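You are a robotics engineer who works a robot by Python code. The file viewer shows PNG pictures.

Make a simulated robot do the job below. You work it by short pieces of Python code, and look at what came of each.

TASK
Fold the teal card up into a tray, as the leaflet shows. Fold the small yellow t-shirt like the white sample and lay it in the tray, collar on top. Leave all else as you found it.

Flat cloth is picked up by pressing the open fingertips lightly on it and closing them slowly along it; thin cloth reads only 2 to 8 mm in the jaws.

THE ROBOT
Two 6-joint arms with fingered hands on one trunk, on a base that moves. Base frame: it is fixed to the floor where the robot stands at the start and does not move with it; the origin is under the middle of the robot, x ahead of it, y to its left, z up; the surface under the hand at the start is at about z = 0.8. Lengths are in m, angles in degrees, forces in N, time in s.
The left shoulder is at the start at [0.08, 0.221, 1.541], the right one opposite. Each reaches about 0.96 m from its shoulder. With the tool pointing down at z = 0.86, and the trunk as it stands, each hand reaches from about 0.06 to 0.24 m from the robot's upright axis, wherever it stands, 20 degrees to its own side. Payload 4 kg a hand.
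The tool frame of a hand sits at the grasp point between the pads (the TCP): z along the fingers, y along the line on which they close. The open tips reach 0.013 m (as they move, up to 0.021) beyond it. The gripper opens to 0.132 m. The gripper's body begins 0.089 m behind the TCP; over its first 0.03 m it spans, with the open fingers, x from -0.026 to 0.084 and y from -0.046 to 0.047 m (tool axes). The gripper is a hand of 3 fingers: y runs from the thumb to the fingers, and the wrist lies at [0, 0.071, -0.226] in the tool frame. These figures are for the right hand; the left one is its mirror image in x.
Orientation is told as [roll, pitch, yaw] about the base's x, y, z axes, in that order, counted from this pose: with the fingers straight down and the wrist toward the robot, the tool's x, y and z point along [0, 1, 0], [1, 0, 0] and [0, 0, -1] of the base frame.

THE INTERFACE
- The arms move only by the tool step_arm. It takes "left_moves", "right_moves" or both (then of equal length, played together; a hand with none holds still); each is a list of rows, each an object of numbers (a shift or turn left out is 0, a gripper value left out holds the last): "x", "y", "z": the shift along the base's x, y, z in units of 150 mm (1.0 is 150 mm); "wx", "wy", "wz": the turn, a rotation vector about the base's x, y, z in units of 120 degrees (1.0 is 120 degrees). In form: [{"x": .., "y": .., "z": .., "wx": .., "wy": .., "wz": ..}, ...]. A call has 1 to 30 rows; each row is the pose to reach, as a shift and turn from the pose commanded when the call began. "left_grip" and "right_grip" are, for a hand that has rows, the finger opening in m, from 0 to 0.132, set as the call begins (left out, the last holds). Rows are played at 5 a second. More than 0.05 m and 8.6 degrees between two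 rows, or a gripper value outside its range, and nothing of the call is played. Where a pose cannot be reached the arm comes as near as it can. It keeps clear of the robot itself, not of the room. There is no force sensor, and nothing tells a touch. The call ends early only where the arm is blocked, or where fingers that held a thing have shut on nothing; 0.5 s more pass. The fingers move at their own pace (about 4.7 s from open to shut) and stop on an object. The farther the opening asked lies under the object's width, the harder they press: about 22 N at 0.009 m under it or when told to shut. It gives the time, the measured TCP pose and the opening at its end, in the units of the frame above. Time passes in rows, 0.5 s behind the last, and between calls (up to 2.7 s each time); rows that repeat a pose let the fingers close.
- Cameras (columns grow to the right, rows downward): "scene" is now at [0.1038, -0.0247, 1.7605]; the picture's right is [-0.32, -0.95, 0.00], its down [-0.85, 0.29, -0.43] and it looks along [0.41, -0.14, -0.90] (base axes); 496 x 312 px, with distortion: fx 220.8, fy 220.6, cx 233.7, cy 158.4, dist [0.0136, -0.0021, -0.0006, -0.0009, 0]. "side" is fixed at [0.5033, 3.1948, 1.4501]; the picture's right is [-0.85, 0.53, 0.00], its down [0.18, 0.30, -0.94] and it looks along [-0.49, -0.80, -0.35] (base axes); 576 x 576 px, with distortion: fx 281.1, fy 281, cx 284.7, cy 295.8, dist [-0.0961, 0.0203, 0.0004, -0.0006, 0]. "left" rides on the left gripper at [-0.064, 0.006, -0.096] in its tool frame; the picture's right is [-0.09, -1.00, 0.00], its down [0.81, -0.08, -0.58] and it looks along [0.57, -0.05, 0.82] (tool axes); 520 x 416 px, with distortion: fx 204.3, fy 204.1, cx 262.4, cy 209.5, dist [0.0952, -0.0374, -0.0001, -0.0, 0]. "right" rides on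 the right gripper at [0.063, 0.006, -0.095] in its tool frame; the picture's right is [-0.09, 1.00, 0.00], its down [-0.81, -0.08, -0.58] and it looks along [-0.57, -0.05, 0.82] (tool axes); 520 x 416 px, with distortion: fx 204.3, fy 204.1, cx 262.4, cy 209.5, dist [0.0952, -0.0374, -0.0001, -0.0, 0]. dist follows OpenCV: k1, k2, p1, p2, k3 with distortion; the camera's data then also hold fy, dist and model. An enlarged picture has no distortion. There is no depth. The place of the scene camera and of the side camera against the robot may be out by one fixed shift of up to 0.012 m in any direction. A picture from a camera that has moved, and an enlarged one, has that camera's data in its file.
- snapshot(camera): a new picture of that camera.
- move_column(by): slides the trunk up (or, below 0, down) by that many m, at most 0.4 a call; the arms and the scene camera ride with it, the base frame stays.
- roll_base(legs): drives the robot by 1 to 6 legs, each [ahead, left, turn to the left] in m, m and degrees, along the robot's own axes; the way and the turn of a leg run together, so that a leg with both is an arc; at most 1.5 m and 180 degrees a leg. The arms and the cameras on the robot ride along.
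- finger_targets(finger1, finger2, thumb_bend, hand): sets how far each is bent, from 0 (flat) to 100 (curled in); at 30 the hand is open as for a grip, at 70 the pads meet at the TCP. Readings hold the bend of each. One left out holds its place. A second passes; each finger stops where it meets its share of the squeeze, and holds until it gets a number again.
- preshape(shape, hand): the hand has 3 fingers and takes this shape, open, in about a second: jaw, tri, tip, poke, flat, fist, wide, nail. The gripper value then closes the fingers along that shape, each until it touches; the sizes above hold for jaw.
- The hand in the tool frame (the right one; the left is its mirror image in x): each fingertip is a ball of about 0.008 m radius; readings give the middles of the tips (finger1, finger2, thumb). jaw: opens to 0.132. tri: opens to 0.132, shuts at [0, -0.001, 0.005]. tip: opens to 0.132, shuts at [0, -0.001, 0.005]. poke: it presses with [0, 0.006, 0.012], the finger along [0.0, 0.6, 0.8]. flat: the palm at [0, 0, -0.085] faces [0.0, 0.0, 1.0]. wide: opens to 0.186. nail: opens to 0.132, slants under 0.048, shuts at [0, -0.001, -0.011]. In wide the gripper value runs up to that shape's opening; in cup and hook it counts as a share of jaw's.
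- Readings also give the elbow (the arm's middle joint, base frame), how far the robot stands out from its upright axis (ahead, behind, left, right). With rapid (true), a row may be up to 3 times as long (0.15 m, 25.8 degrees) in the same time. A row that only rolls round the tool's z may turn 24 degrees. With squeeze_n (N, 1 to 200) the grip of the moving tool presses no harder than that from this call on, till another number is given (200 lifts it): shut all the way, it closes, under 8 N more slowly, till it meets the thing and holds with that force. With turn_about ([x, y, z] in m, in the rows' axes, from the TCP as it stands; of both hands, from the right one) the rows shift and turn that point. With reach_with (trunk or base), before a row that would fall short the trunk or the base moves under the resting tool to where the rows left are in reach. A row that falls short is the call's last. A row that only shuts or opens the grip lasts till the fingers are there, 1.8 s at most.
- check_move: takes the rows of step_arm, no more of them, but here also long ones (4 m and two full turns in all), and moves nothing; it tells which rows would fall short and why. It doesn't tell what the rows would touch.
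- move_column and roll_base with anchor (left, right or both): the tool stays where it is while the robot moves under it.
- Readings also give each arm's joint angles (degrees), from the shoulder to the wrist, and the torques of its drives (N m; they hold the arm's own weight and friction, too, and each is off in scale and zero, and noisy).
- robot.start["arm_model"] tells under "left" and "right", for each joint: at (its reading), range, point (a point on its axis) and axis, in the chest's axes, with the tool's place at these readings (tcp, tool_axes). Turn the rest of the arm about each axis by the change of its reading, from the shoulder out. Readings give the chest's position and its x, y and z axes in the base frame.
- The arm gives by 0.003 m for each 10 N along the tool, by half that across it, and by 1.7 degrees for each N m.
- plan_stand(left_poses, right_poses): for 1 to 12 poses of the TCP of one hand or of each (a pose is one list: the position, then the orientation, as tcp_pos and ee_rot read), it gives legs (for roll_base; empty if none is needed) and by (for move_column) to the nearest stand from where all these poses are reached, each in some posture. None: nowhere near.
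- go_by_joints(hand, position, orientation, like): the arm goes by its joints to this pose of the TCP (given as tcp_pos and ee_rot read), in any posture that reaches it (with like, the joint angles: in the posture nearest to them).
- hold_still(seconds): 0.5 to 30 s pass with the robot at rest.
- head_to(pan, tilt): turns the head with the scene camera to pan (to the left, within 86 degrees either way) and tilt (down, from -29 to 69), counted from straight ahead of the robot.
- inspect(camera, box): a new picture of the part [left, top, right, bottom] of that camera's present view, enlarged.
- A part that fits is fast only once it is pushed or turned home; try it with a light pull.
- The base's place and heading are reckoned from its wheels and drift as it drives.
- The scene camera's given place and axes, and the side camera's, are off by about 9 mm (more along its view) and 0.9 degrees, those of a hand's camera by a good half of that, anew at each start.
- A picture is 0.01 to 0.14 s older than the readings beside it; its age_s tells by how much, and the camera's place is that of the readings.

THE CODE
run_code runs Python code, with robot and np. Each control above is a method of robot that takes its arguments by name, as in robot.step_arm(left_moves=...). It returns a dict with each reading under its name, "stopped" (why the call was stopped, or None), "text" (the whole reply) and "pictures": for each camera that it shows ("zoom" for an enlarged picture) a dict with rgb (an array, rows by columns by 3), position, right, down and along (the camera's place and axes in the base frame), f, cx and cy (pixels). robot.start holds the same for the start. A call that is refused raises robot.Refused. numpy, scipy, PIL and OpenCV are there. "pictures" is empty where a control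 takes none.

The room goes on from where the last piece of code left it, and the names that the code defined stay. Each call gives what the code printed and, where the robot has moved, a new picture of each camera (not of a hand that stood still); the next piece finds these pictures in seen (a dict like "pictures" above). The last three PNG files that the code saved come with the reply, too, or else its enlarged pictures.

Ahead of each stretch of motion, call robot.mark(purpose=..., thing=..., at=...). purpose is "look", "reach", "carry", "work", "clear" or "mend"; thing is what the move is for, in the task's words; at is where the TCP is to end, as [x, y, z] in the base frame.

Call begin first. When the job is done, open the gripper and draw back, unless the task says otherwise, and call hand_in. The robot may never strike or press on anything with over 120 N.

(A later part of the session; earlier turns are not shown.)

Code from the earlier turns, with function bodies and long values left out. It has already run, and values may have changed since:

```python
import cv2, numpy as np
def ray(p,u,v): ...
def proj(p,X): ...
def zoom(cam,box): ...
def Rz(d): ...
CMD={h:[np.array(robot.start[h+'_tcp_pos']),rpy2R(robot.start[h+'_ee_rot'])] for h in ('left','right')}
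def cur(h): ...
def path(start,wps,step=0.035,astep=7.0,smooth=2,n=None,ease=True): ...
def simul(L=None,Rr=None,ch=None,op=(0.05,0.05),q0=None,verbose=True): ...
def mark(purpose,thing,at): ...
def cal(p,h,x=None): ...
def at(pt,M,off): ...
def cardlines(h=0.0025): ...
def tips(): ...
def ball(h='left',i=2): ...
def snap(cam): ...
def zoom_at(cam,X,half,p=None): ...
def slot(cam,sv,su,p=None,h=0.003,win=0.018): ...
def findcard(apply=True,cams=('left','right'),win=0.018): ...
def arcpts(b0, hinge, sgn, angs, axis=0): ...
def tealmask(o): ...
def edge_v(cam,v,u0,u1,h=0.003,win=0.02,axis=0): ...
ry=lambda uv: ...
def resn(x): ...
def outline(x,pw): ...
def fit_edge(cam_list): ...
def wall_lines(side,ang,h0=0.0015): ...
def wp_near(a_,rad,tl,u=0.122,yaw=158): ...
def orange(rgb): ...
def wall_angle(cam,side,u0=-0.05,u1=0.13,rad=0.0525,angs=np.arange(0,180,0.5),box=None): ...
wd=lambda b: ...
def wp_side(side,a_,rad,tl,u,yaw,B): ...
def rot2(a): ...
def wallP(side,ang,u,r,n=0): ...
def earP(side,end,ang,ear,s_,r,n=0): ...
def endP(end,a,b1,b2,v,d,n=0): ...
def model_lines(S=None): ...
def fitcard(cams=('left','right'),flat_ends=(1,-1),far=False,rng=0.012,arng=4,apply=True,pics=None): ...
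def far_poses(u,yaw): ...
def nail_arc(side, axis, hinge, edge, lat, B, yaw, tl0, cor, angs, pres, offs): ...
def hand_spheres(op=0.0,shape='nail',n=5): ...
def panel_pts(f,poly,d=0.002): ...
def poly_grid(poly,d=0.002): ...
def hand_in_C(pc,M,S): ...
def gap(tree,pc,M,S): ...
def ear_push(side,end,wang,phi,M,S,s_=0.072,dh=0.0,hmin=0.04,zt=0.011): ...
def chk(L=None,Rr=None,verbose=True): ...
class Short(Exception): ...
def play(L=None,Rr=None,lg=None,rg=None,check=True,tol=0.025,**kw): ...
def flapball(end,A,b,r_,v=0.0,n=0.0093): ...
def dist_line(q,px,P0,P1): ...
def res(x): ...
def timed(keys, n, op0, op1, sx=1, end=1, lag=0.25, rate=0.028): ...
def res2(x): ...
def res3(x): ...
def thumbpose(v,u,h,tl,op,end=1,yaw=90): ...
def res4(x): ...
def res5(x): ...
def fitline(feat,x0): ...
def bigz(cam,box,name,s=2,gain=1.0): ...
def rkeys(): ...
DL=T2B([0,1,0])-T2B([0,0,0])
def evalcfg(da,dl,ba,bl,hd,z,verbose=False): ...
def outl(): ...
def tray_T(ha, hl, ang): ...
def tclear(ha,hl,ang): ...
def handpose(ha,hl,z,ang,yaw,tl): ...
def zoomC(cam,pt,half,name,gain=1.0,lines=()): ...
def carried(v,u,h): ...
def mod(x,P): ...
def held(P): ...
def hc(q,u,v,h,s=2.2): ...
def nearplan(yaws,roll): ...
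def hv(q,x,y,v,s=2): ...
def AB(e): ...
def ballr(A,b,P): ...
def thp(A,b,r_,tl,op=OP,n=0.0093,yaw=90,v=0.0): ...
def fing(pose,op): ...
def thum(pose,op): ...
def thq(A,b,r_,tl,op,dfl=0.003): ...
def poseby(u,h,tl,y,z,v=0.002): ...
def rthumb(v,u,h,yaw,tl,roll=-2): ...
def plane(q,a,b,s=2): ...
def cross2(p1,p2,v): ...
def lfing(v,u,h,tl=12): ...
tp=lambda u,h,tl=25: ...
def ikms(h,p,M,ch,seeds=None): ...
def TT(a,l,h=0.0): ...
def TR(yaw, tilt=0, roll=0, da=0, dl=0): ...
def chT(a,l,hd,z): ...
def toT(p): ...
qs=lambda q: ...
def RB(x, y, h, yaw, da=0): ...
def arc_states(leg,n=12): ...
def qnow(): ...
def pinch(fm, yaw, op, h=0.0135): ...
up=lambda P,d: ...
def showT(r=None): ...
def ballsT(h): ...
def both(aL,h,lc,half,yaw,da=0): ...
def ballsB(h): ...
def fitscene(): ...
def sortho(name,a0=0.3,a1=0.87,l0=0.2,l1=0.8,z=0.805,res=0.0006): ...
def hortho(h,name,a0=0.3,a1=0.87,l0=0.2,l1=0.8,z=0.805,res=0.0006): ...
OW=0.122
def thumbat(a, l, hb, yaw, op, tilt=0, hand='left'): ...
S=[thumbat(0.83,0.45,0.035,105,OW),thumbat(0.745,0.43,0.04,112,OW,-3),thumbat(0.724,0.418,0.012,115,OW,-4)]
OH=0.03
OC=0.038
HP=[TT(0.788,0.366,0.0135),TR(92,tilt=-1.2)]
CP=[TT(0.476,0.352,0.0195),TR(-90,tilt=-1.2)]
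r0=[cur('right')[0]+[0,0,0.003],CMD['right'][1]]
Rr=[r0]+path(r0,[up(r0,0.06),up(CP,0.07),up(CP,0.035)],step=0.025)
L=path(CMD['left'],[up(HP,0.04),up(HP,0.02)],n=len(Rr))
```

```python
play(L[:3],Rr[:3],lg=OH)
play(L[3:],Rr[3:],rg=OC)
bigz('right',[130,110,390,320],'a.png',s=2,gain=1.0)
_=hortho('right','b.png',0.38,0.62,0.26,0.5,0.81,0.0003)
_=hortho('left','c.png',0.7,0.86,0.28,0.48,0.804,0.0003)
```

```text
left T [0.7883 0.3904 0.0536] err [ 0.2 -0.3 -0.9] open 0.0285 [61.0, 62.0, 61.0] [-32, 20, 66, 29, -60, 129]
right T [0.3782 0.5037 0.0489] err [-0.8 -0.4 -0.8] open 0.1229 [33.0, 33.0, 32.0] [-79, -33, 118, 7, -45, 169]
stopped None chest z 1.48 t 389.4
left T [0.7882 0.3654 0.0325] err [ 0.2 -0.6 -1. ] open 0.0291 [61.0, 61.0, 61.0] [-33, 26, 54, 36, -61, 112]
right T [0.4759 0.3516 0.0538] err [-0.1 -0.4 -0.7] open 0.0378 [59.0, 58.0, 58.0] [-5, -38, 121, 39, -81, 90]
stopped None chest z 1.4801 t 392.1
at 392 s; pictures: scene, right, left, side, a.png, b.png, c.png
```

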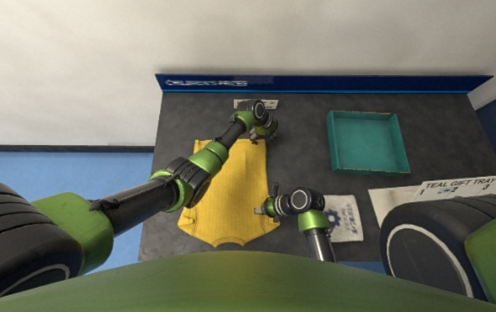

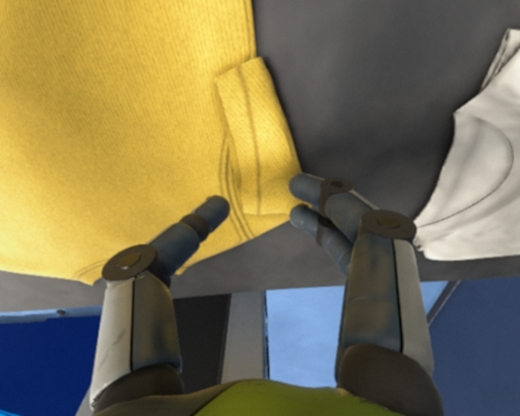

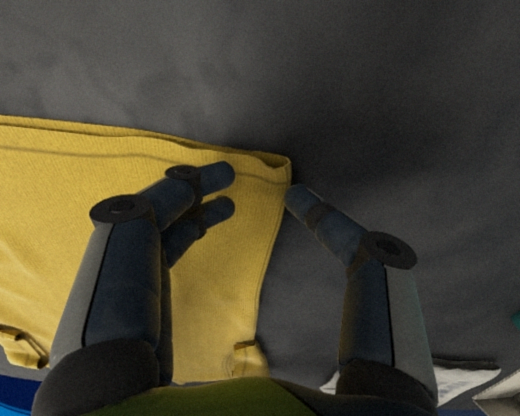

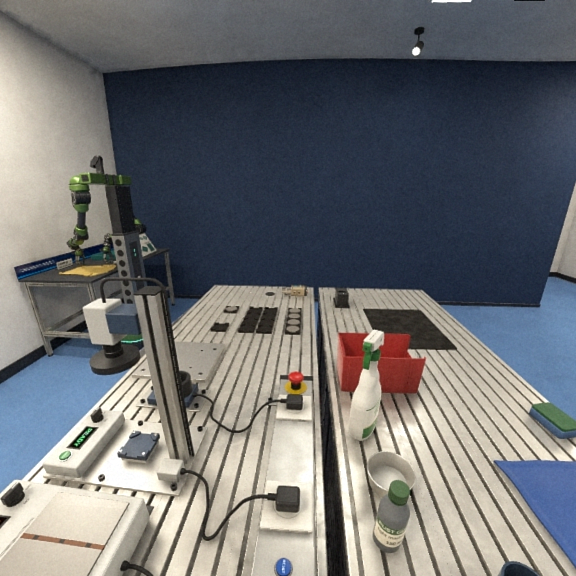

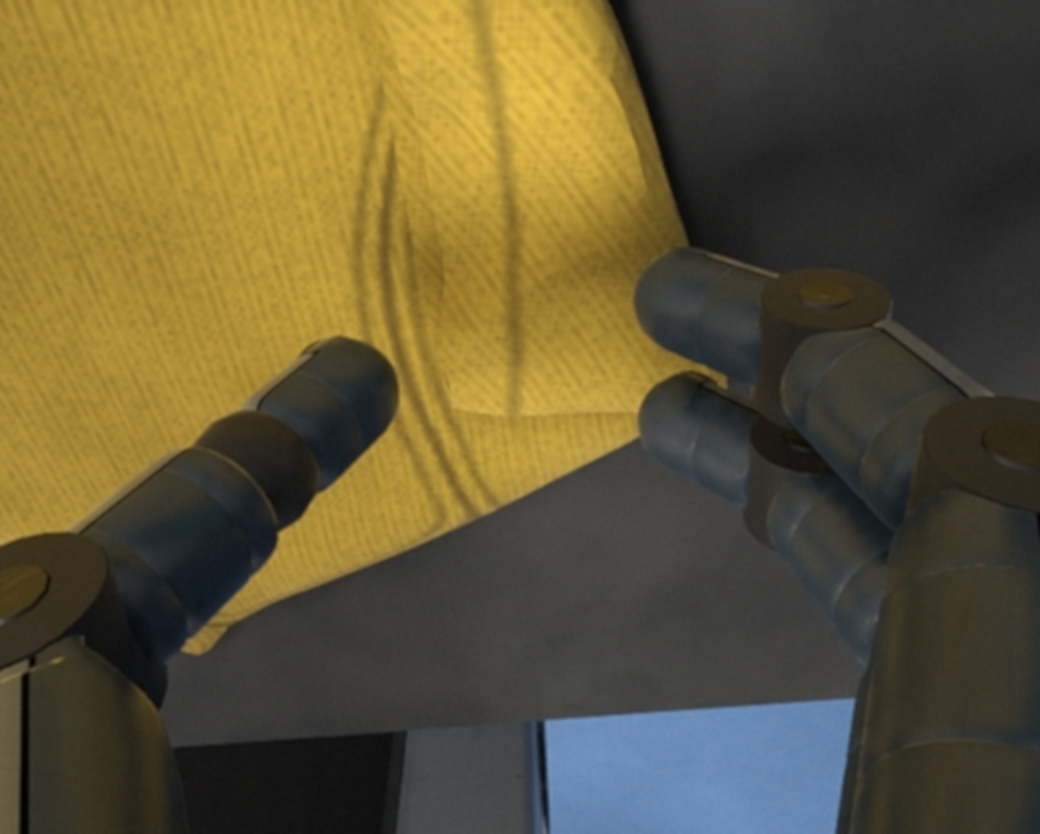

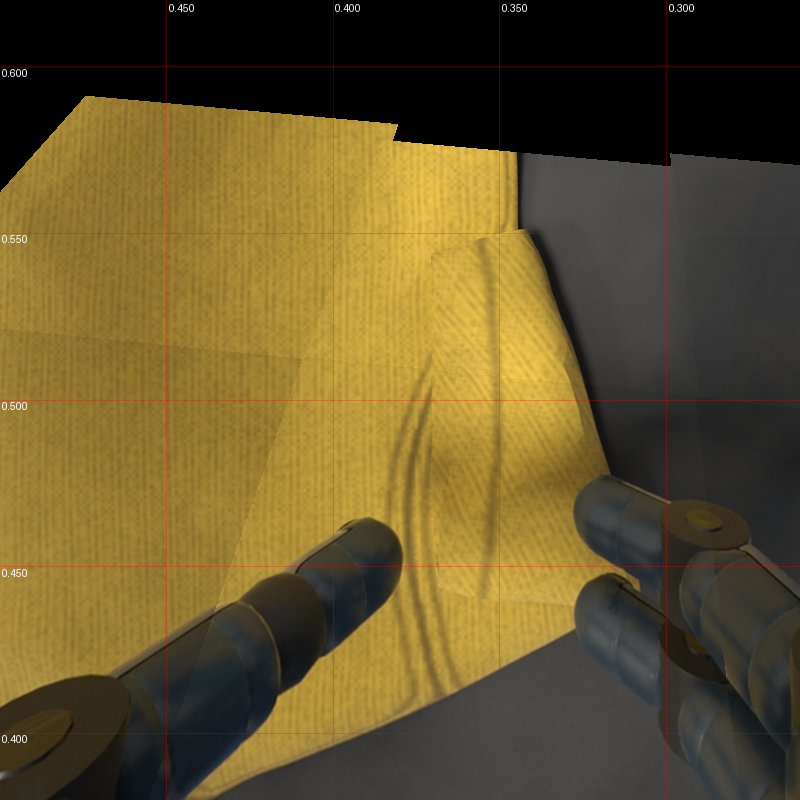

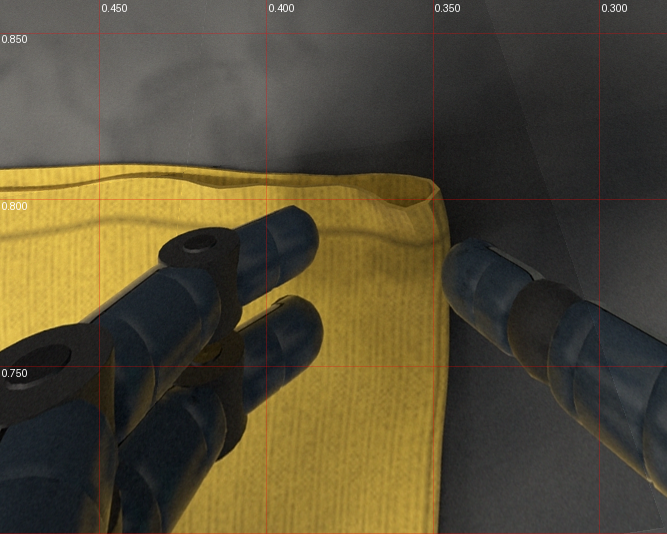

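```python
CP=[TT(0.460,0.353,0.0200),TR(-90,tilt=-1.2)]
HP=[TT(0.788,0.366,0.0140),TR(92,tilt=-1.2)]
Rr=path(CMD['right'],[up(CP,0.01)],n=2)+[CP,CP]; L=path(CMD['left'],[up(HP,0.006)],n=2)+[HP,HP]
play(L,Rr); print(ballsT('left'),ballsT('right'))
bigz('right',[170,130,350,275],'a.png',s=1.5,gain=1.0); bigz('left',[170,130,350,275],'b.png',s=1.5,gain=1.4)
```

```text
left T [0.789  0.3653 0.0157] err [ 1.  -0.7  1.7] open 0.0294 [61.0, 61.0, 61.0] [-33, 27, 49, 38, -58, 109]
right T [0.4591 0.3527 0.0195] err [-0.9 -0.3 -0.5] open 0.0378 [59.0, 58.0, 58.0] [-7, -39, 115, 40, -75, 86]
stopped None chest z 1.4801 t 393.2
[[0.8    0.3883 0.0111]
 [0.7762 0.3884 0.0111]
 [0.7903 0.3411 0.0108]] [[0.4709 0.325  0.0151]
 [0.4479 0.3261 0.015 ]
 [0.4596 0.3812 0.0154]]
at 393 s; pictures: scene, right, left, side, a.png, b.png
```

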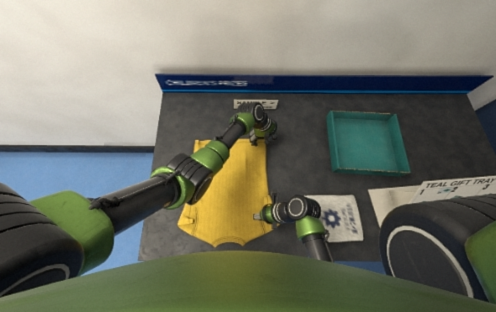

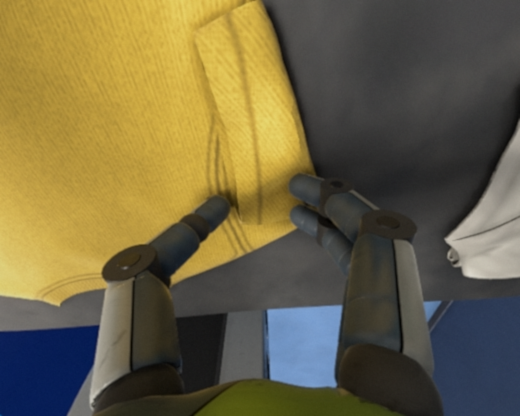

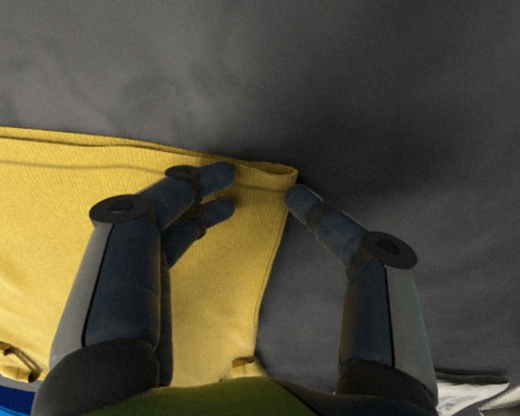

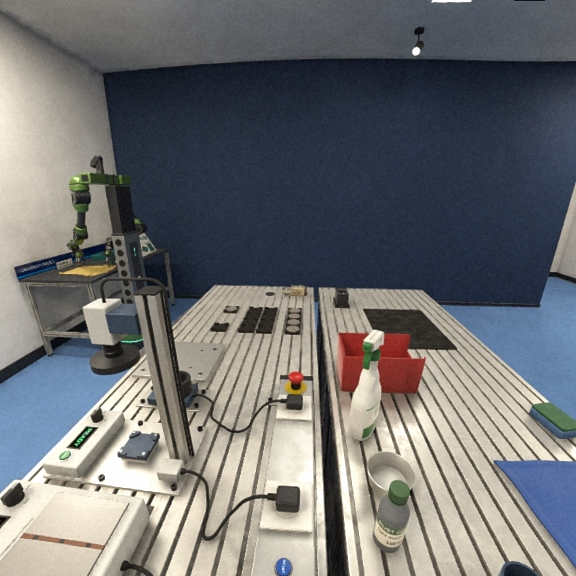

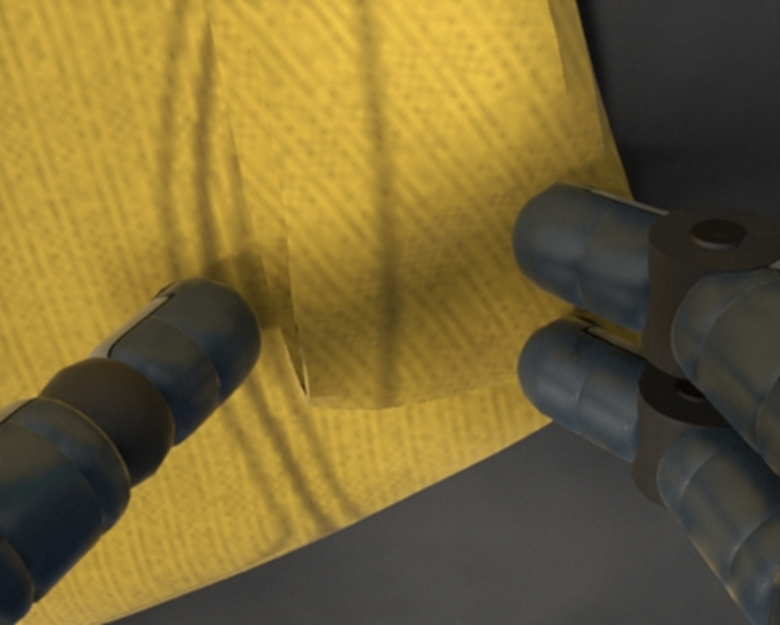

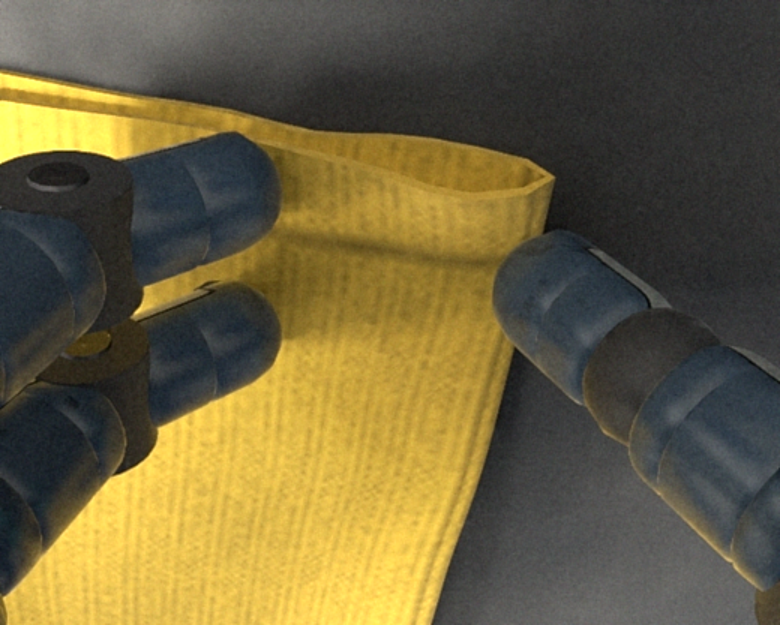

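```python
n=8
L=[[HP[0]+DL*0.013*min(1,(k+1)/4.5),HP[1]] for k in range(n)]
Rr=[[CP[0]-DL*0.015*min(1,(k+1)/6)-np.array([0,0,0.0012]),CP[1]] for k in range(n)]
mark('work','yellow t-shirt: pinch the right cuff and hem corner',Rr[-1][0])
play(L,Rr,lg=0.0,rg=0.0); print(ballsT('left'),ballsT('right'))
bigz('right',[170,130,350,275],'a.png',s=1.5,gain=1.0); bigz('left',[170,130,350,275],'b.png',s=1.5,gain=1.4)
```

```text
left T [0.7889 0.3778 0.016 ] err [ 0.9 -1.2  2. ] open 0.0 [71.0, 71.0, 70.0] [-32, 26, 51, 37, -59, 109]
right T [0.4596 0.338  0.0191] err [-0.4  0.   0.3] open 0.0 [71.0, 71.0, 70.0] [1, -39, 115, 40, -79, 81]
stopped None chest z 1.4799 t 395.5
[[0.8008 0.3837 0.011 ]
 [0.7764 0.3817 0.0127]
 [0.7889 0.3752 0.0134]] [[0.4718 0.3327 0.0122]
 [0.4472 0.3321 0.0133]
 [0.4594 0.3459 0.013 ]]
at 396 s; pictures: scene, right, left, side, a.png, b.png
```

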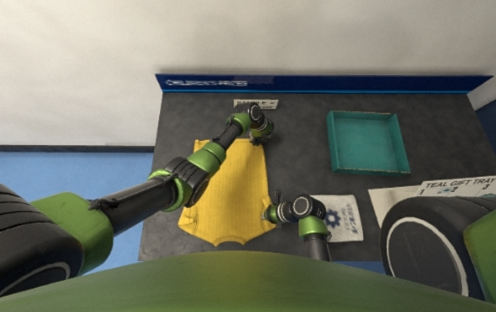

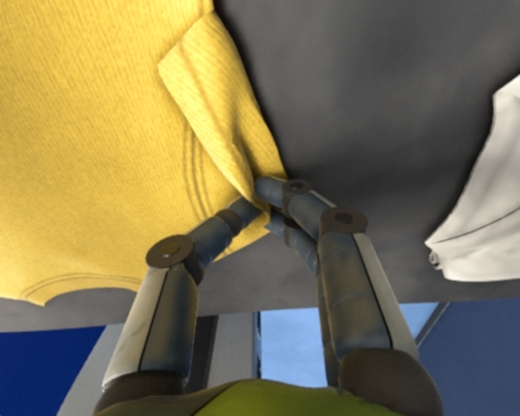

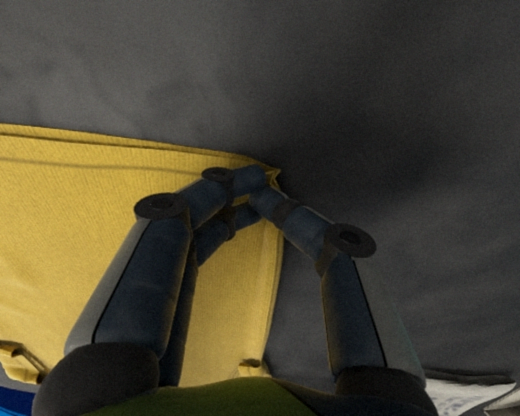

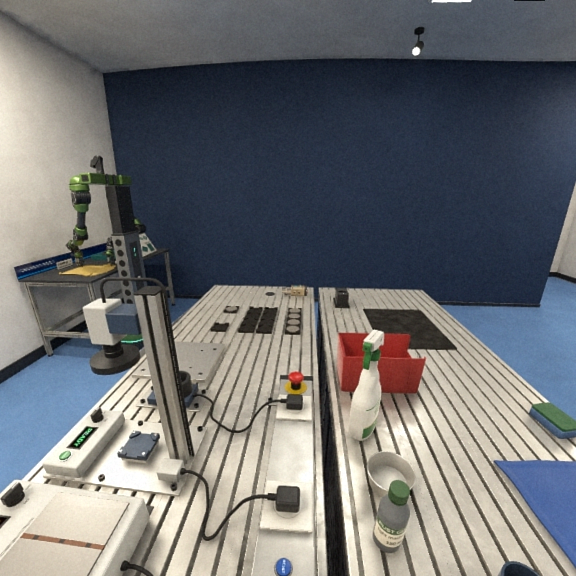

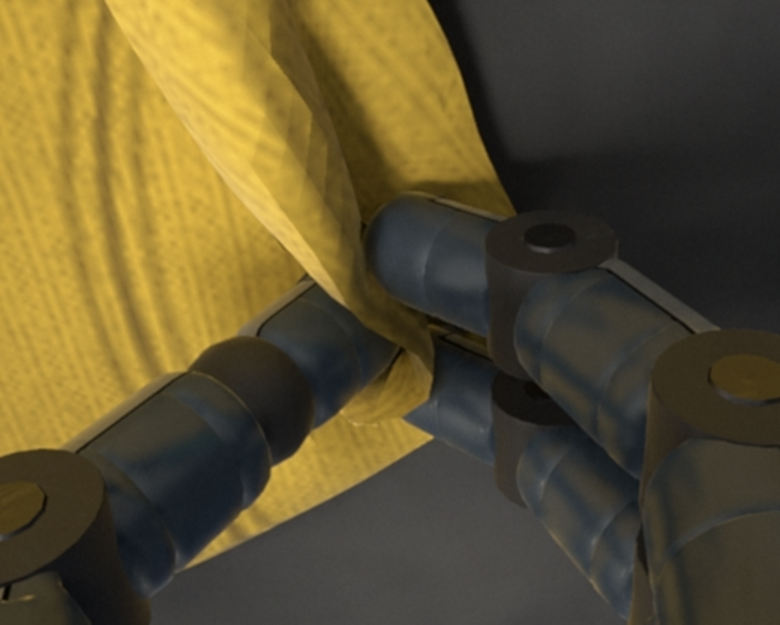

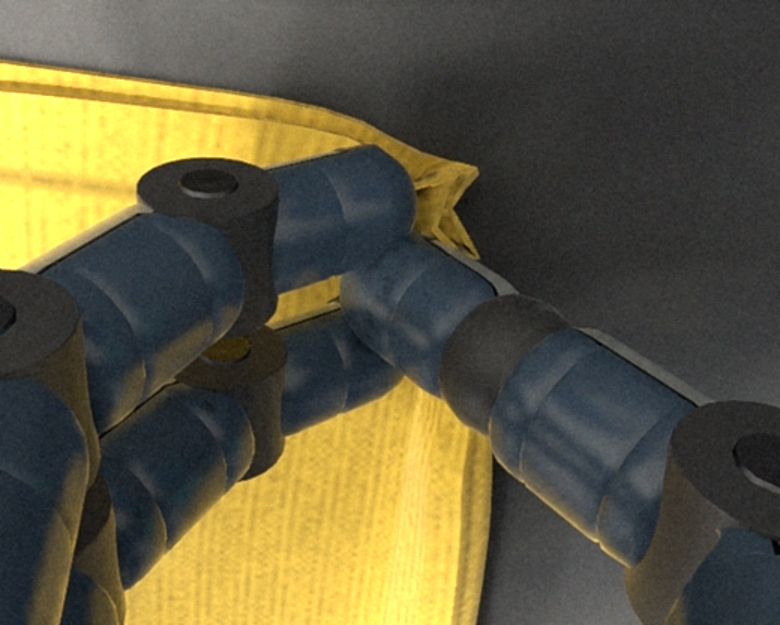

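```python
L=path(CMD['left'],[[TT(0.788,0.383,0.03),TR(92,tilt=0)],[TT(0.787,0.398,0.05),TR(92,tilt=10)]],n=5)
Rr=path(CMD['right'],[[TT(0.462,0.338,0.05),TR(-90)],[TT(0.466,0.355,0.085),TR(-90)]],n=5)
mark('work','yellow t-shirt: fold the right side in',TT(0.47,0.55,0.024))
play(L,Rr)
bigz('left',[150,110,370,290],'b.png',s=1.6,gain=1.4)
p=proj(snap('side'),TT(0.62,0.45,0.05))[0]; bigz('side',[p[0]-25,p[1]-25,p[0]+25,p[1]+25],'a.png',s=1.6)
```

```text
left T [0.7877 0.3979 0.0492] err [ 0.7 -0.1 -0.8] open 0.0 [72.0, 72.0, 70.0] [-25, 18, 66, 48, -65, 103]
right T [0.4656 0.3549 0.0845] err [-0.4 -0.1 -0.5] open 0.0 [71.0, 71.0, 70.0] [-5, -41, 127, 40, -84, 92]
stopped None chest z 1.48 t 397.3
at 397 s; pictures: scene, right, left, side, b.png, a.png
```

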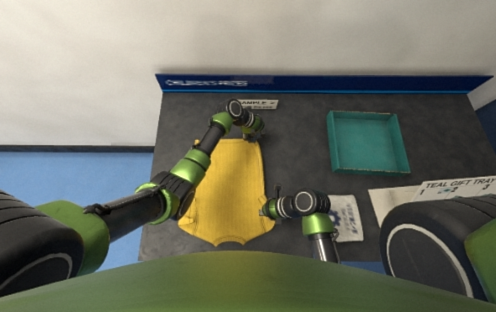

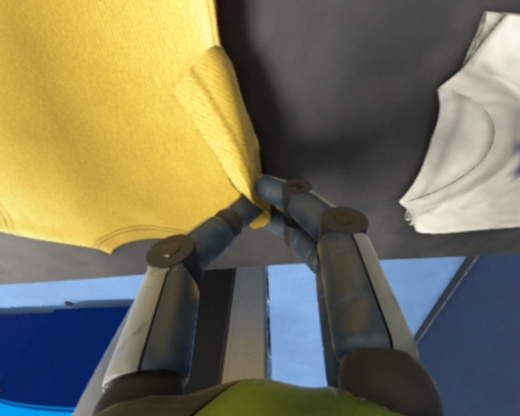

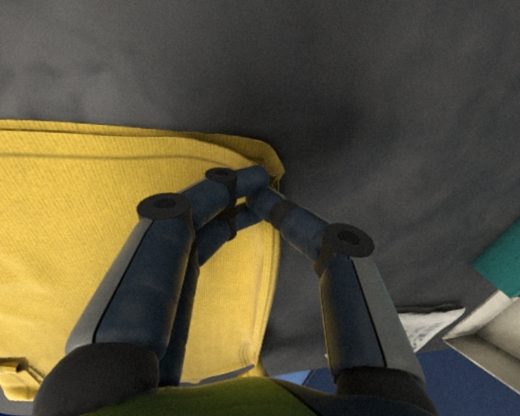

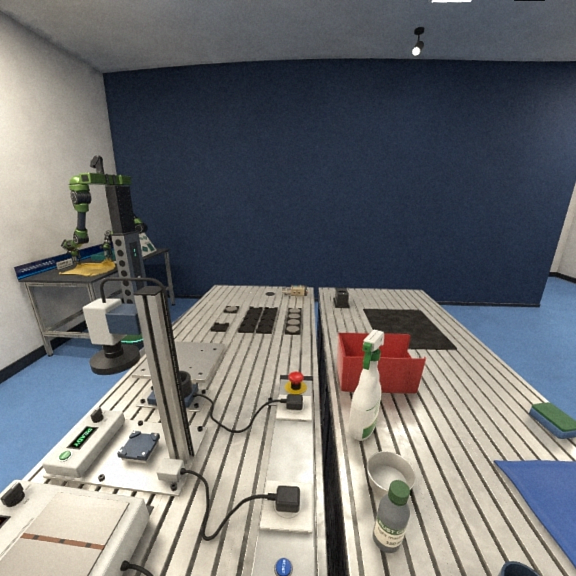

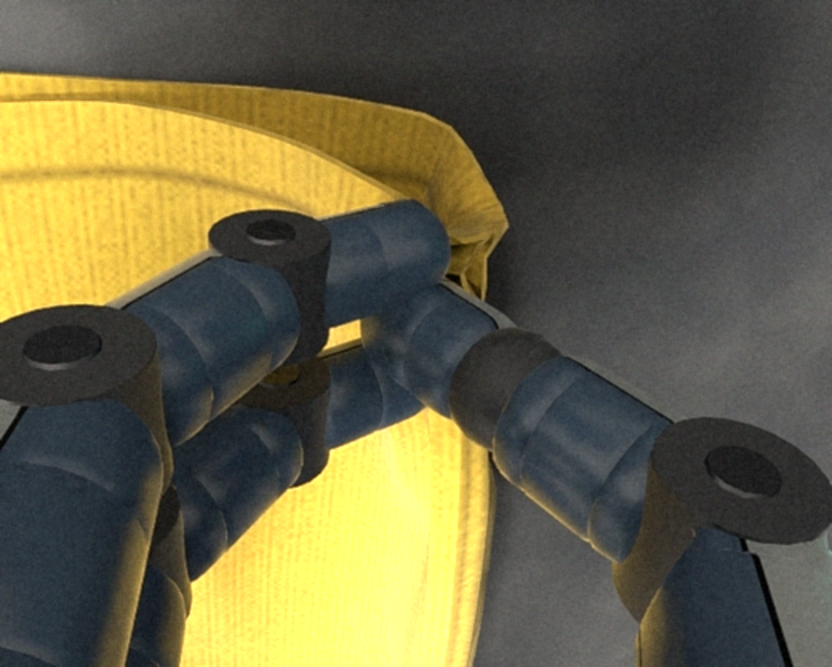

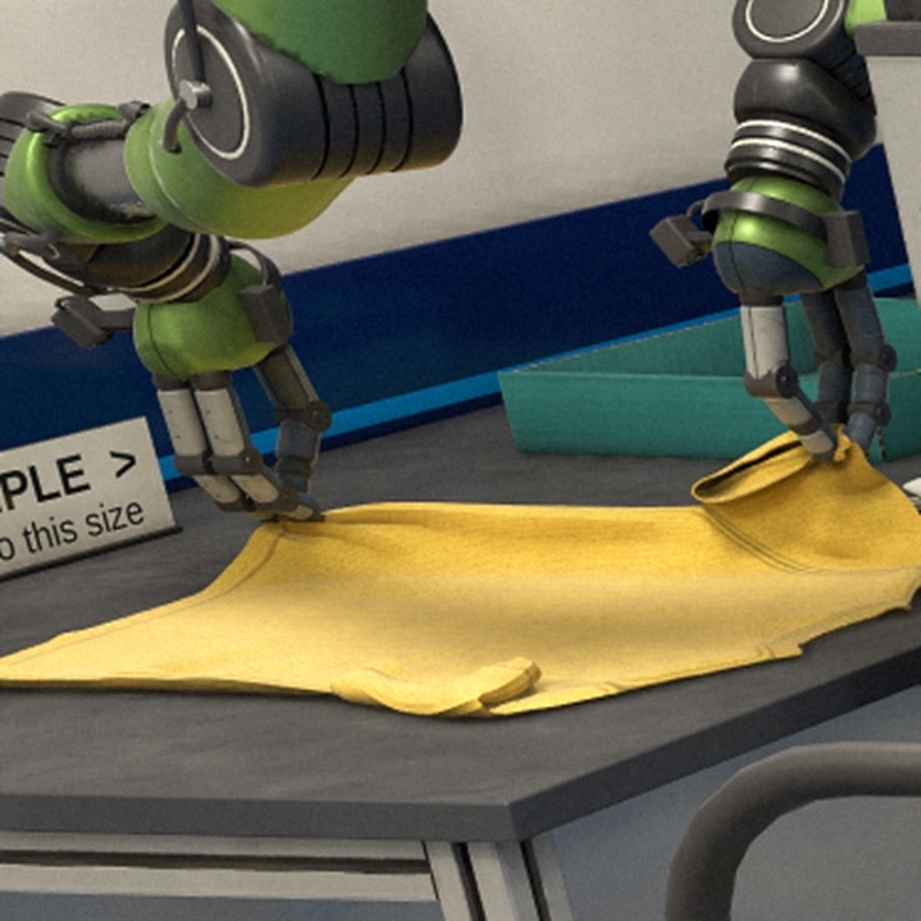

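```python
Rr=path(CMD['right'],[[TT(0.468,0.415,0.125),TR(-90)],[TT(0.47,0.50,0.105),TR(-88)],[TT(0.47,0.548,0.028),TR(-86)]],step=0.022)
L=path(CMD['left'],[[TT(0.787,0.435,0.068),TR(92,tilt=26)],[TT(0.787,0.475,0.06),TR(92,tilt=42)],[TT(0.787,0.497,0.037),TR(92,tilt=50)]],n=len(Rr))
q,bad,_=simul(L,Rr,op=(0.01,0.01))
if not bad:
    play(L,Rr)
    p=proj(snap('side'),TT(0.62,0.48,0.03))[0]; bigz('side',[p[0]-25,p[1]-25,p[0]+25,p[1]+25],'a.png',s=1.6)
    _=sortho('c.png',a0=0.32,a1=0.90)
```

```text
n 14 bad [] {'l-leaf': (0.522, 't', 0), 'l-board': (0.186, 'cam', 0), 'r-leaf': (0.316, 'upper', 11), 'r-board': (0.5, 'cam', 12), 'arms': (0.103, 'elb/wrist', 9)} maxjump {'left': 7, 'right': 6} end q {'left': array([ -0.,  22.,  35.,  91., -88.,  57.]), 'right': array([-56., -20., 106.,  28., -56., 132.])}
left T [0.787  0.4968 0.0362] err [ 0.  -0.2 -0.8] open 0.0 [71.0, 71.0, 72.0] [0, 21, 37, 91, -88, 58]
right T [0.4696 0.5475 0.0273] err [-0.4 -0.5 -0.7] open 0.0 [71.0, 71.0, 70.0] [-57, -21, 106, 29, -55, 133]
stopped None chest z 1.48 t 401.6
at 402 s; pictures: scene, right, left, side, a.png, c.png
```

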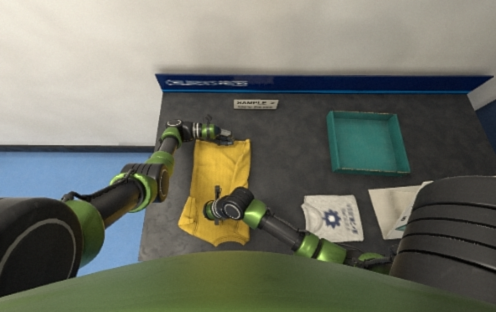

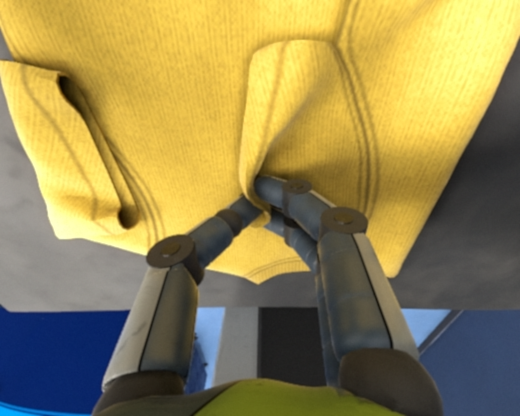

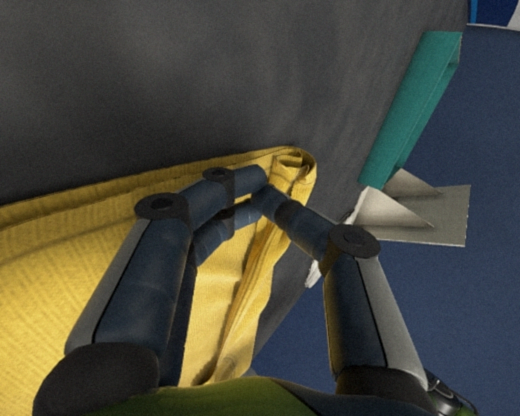

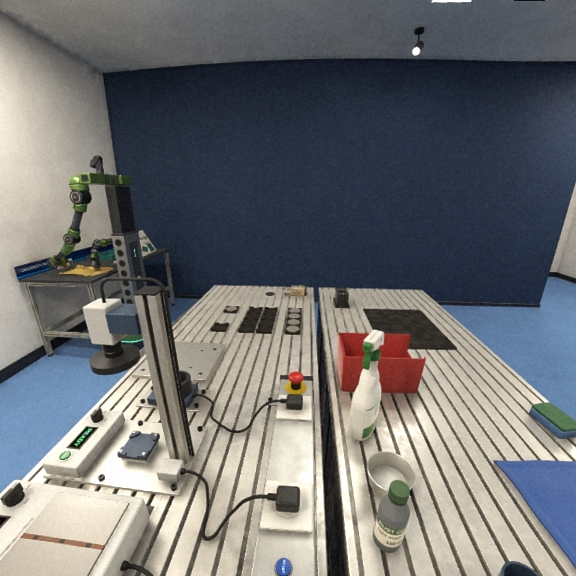

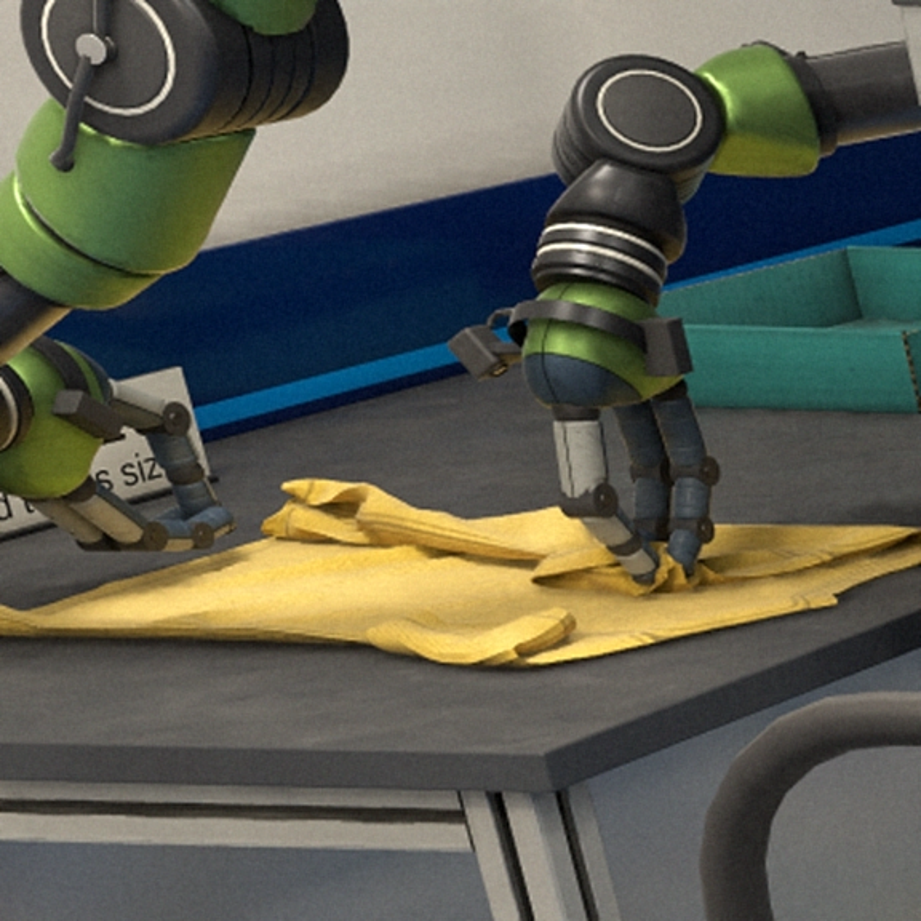

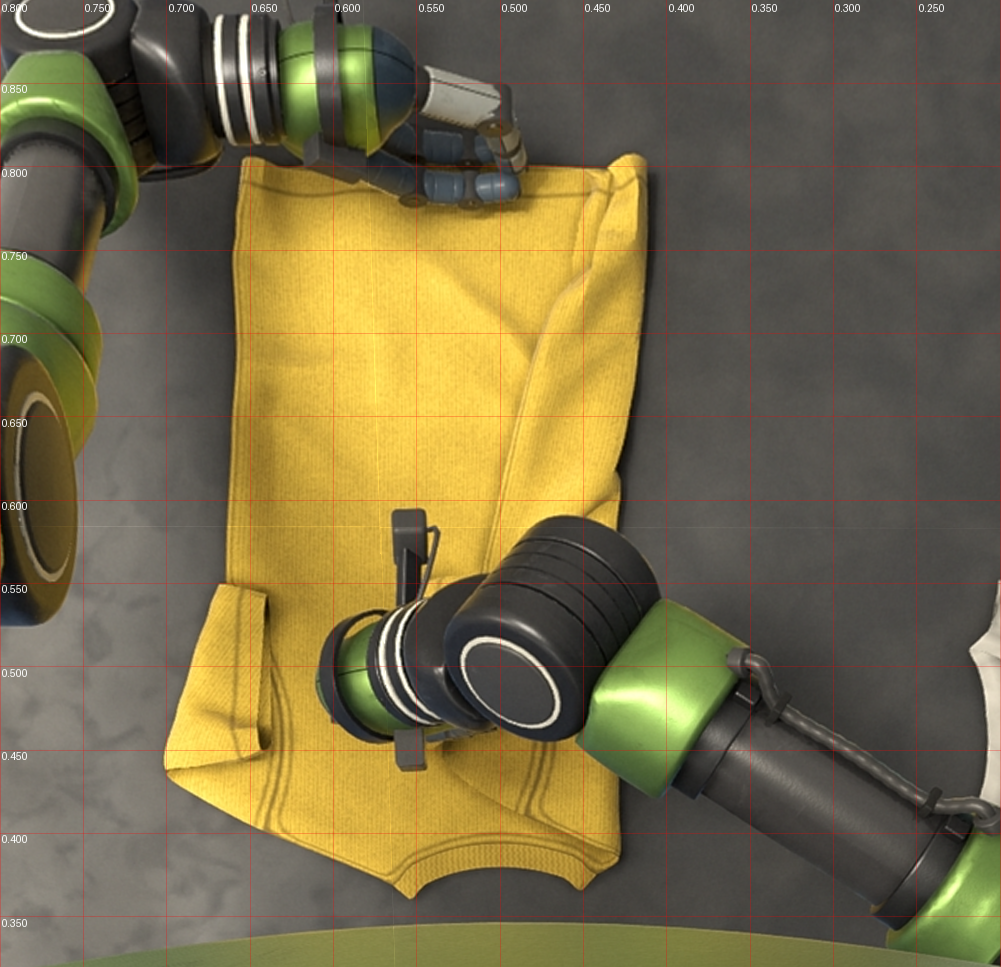

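```python
bigz('left',[225,125,345,245],'a.png',s=2,gain=1.2)
zoomC('scene',TT(0.77,0.44,0.02),16,'b.png')
p=proj(snap('side'),TT(0.77,0.44,0.02))[0]; bigz('side',[p[0]-9,p[1]-9,p[0]+9,p[1]+9],'c.png',s=1.6)
```

```text
at 402 s; pictures: a.png, b.png, c.png
```

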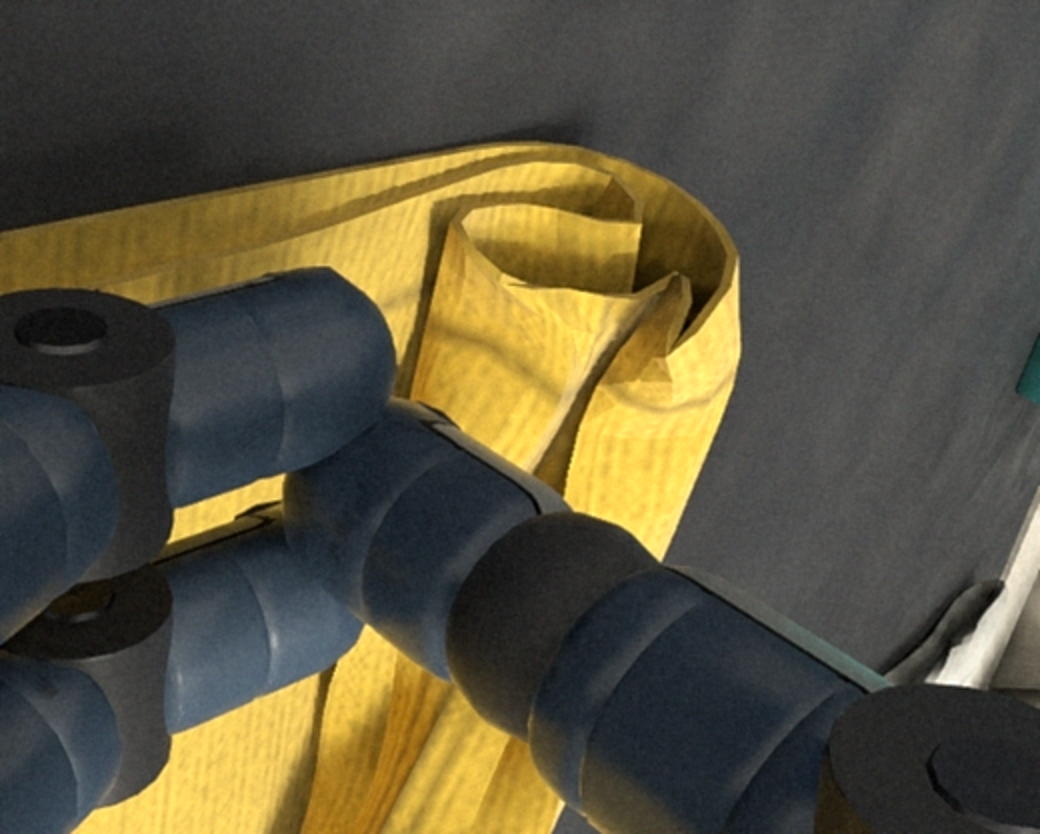

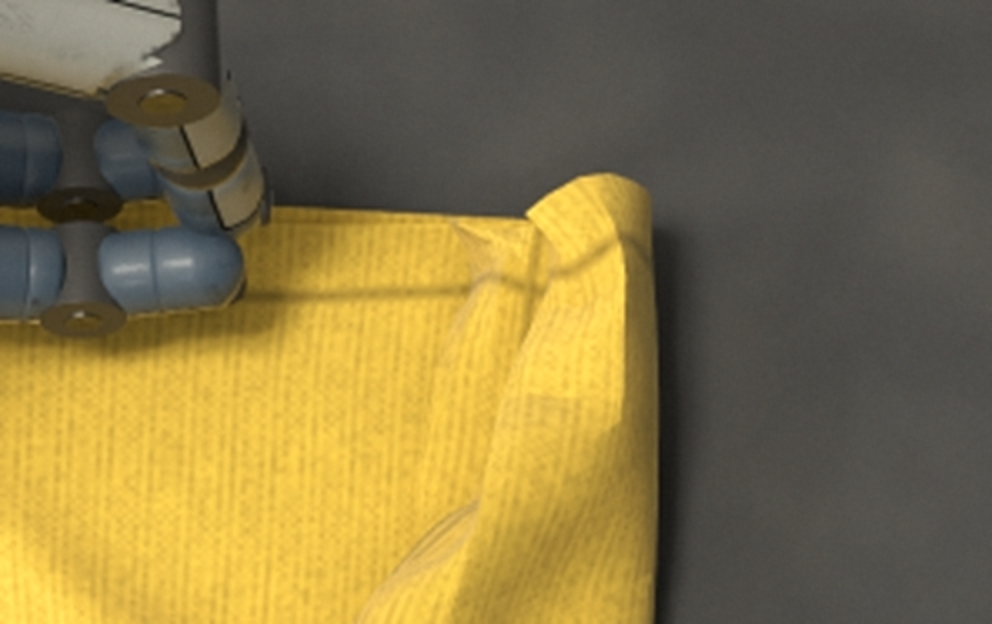

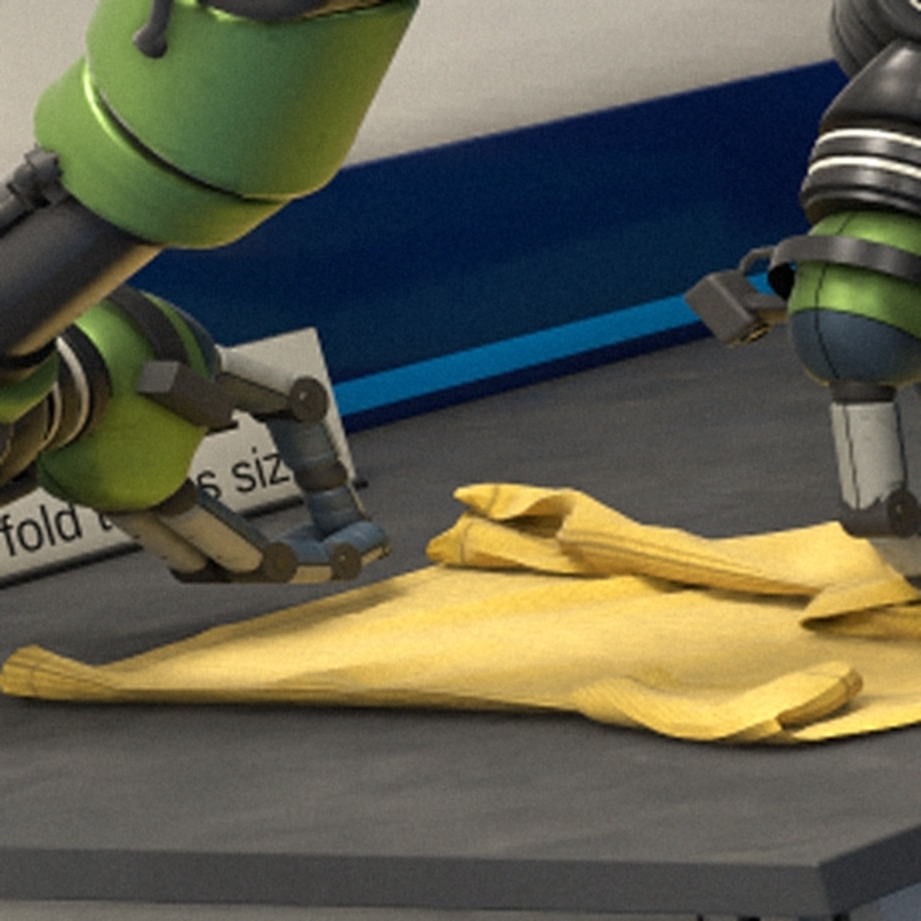

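```python
za=cal(zoom('left',[225,125,345,245]),'left')
q=cal(snap('scene'),'scene'); u,v=proj(q,TT(0.77,0.44,0.02))[0]; zb=cal(zoom('scene',[u-16,v-12.8,u+16,v+12.8]),'scene')
def tri2(*obs):
    A=np.zeros((3,3)); b=np.zeros(3); rs=[]
    for p,u,v in obs:
        d=ray(p,u,v); d=np.array(d[1] if isinstance(d,tuple) else d,float); d/=np.linalg.norm(d); P=np.eye(3)-np.outer(d,d); A+=P; b+=P@p['position']; rs.append((P,p['position']))
    X=np.linalg.solve(A,b); return np.round(toT(X),4),[round(float(np.linalg.norm(P@(X-o))),4) for P,o in rs]
print('seam corner',tri2((za,668/2,352/2),(zb,530/2,215/2)))
print('arch top',tri2((za,735/2,265/2),(zb,612/2,175/2)))
print('S upper',tri2((za,505/2,283/2),(zb,452/2,222/2)))
print('seam 2',tri2((za,605/2,385/2),(zb,548/2,275/2)))
print(ballsT('left'))
```

```text
seam corner (array([0.7847, 0.4365, 0.0327]), [0.0006, 0.0006])
arch top (array([0.7923, 0.4217, 0.0322]), [0.0013, 0.0013])
S upper (array([0.791 , 0.4498, 0.0173]), [0.0005, 0.0005])
seam 2 (array([0.7764, 0.4332, 0.0243]), [0.001, 0.001])
[[0.7995 0.4966 0.0296]
 [0.7751 0.4954 0.03  ]
 [0.7877 0.4926 0.0381]]
at 402 s; pictures: 1371_zoom.png, 1373_zoom.png
```

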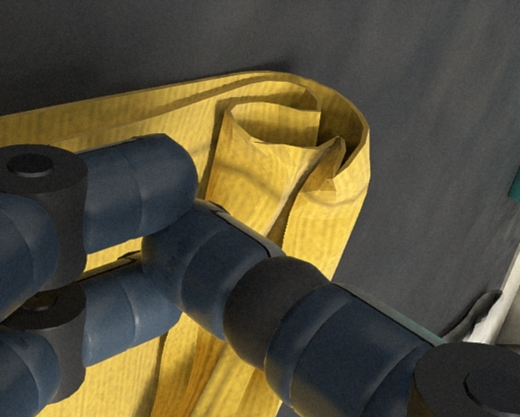

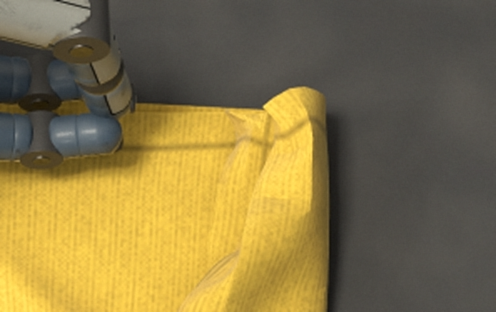

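```python
def fingat(a,l,hc,yaw,op,tilt=0,**k):
    # pose with the two fingers' ball centres at (a,l,hc)
    return at(TT(a,l,hc),TR(yaw,tilt=tilt,**k),np.array([0,op/2+0.008,0.005]))
OB=0.028
L=[fingat(0.785,0.495,0.029,92,0.008,50),fingat(0.782,0.49,0.027,92,0.016,50),fingat(0.779,0.48,0.024,92,0.024,50),fingat(0.778,0.468,0.022,92,OB,50),fingat(0.777,0.456,0.021,92,OB,50),fingat(0.777,0.445,0.0205,92,OB,50),fingat(0.777,0.436,0.0205,92,OB,50)]
q,bad,_=simul(L,None,op=(OB,0.01))
mark('mend','yellow t-shirt: take the slipped hem corner again',L[-1][0])
play(L,lg=OB); print(ballsT('left'))
bigz('left',[180,120,360,265],'a.png',s=1.8,gain=1.2)
p=proj(snap('side'),TT(0.77,0.44,0.02))[0]; bigz('side',[p[0]-9,p[1]-9,p[0]+9,p[1]+9],'c.png',s=1.6)
```

```text
n 7 bad [] {'l-leaf': (0.57, 't', 6), 'l-board': (0.188, 'cam', 0), 'arms': (0.092, 'elb/wrist', 6)} maxjump {'left': 2} end q {'left': array([-10.,  20.,  39.,  96., -80.,  58.]), 'right': array([-57., -21., 106.,  29., -55., 133.])}
left T [0.7778 0.4256 0.04  ] err [ 0.4 -0.1 -0.6] open 0.0272 [61.0, 61.0, 62.0] [-10, 19, 40, 96, -80, 59]
right T [0.4697 0.5472 0.0273] err [-0.3 -0.8 -0.7] open 0.0 [71.0, 71.0, 70.0] [-57, -21, 106, 29, -55, 133]
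stopped None chest z 1.48 t 403.5
[[0.7895 0.4357 0.0191]
 [0.7653 0.4356 0.0189]
 [0.7788 0.4075 0.0544]]
at 404 s; pictures: scene, left, side, a.png, c.png
```

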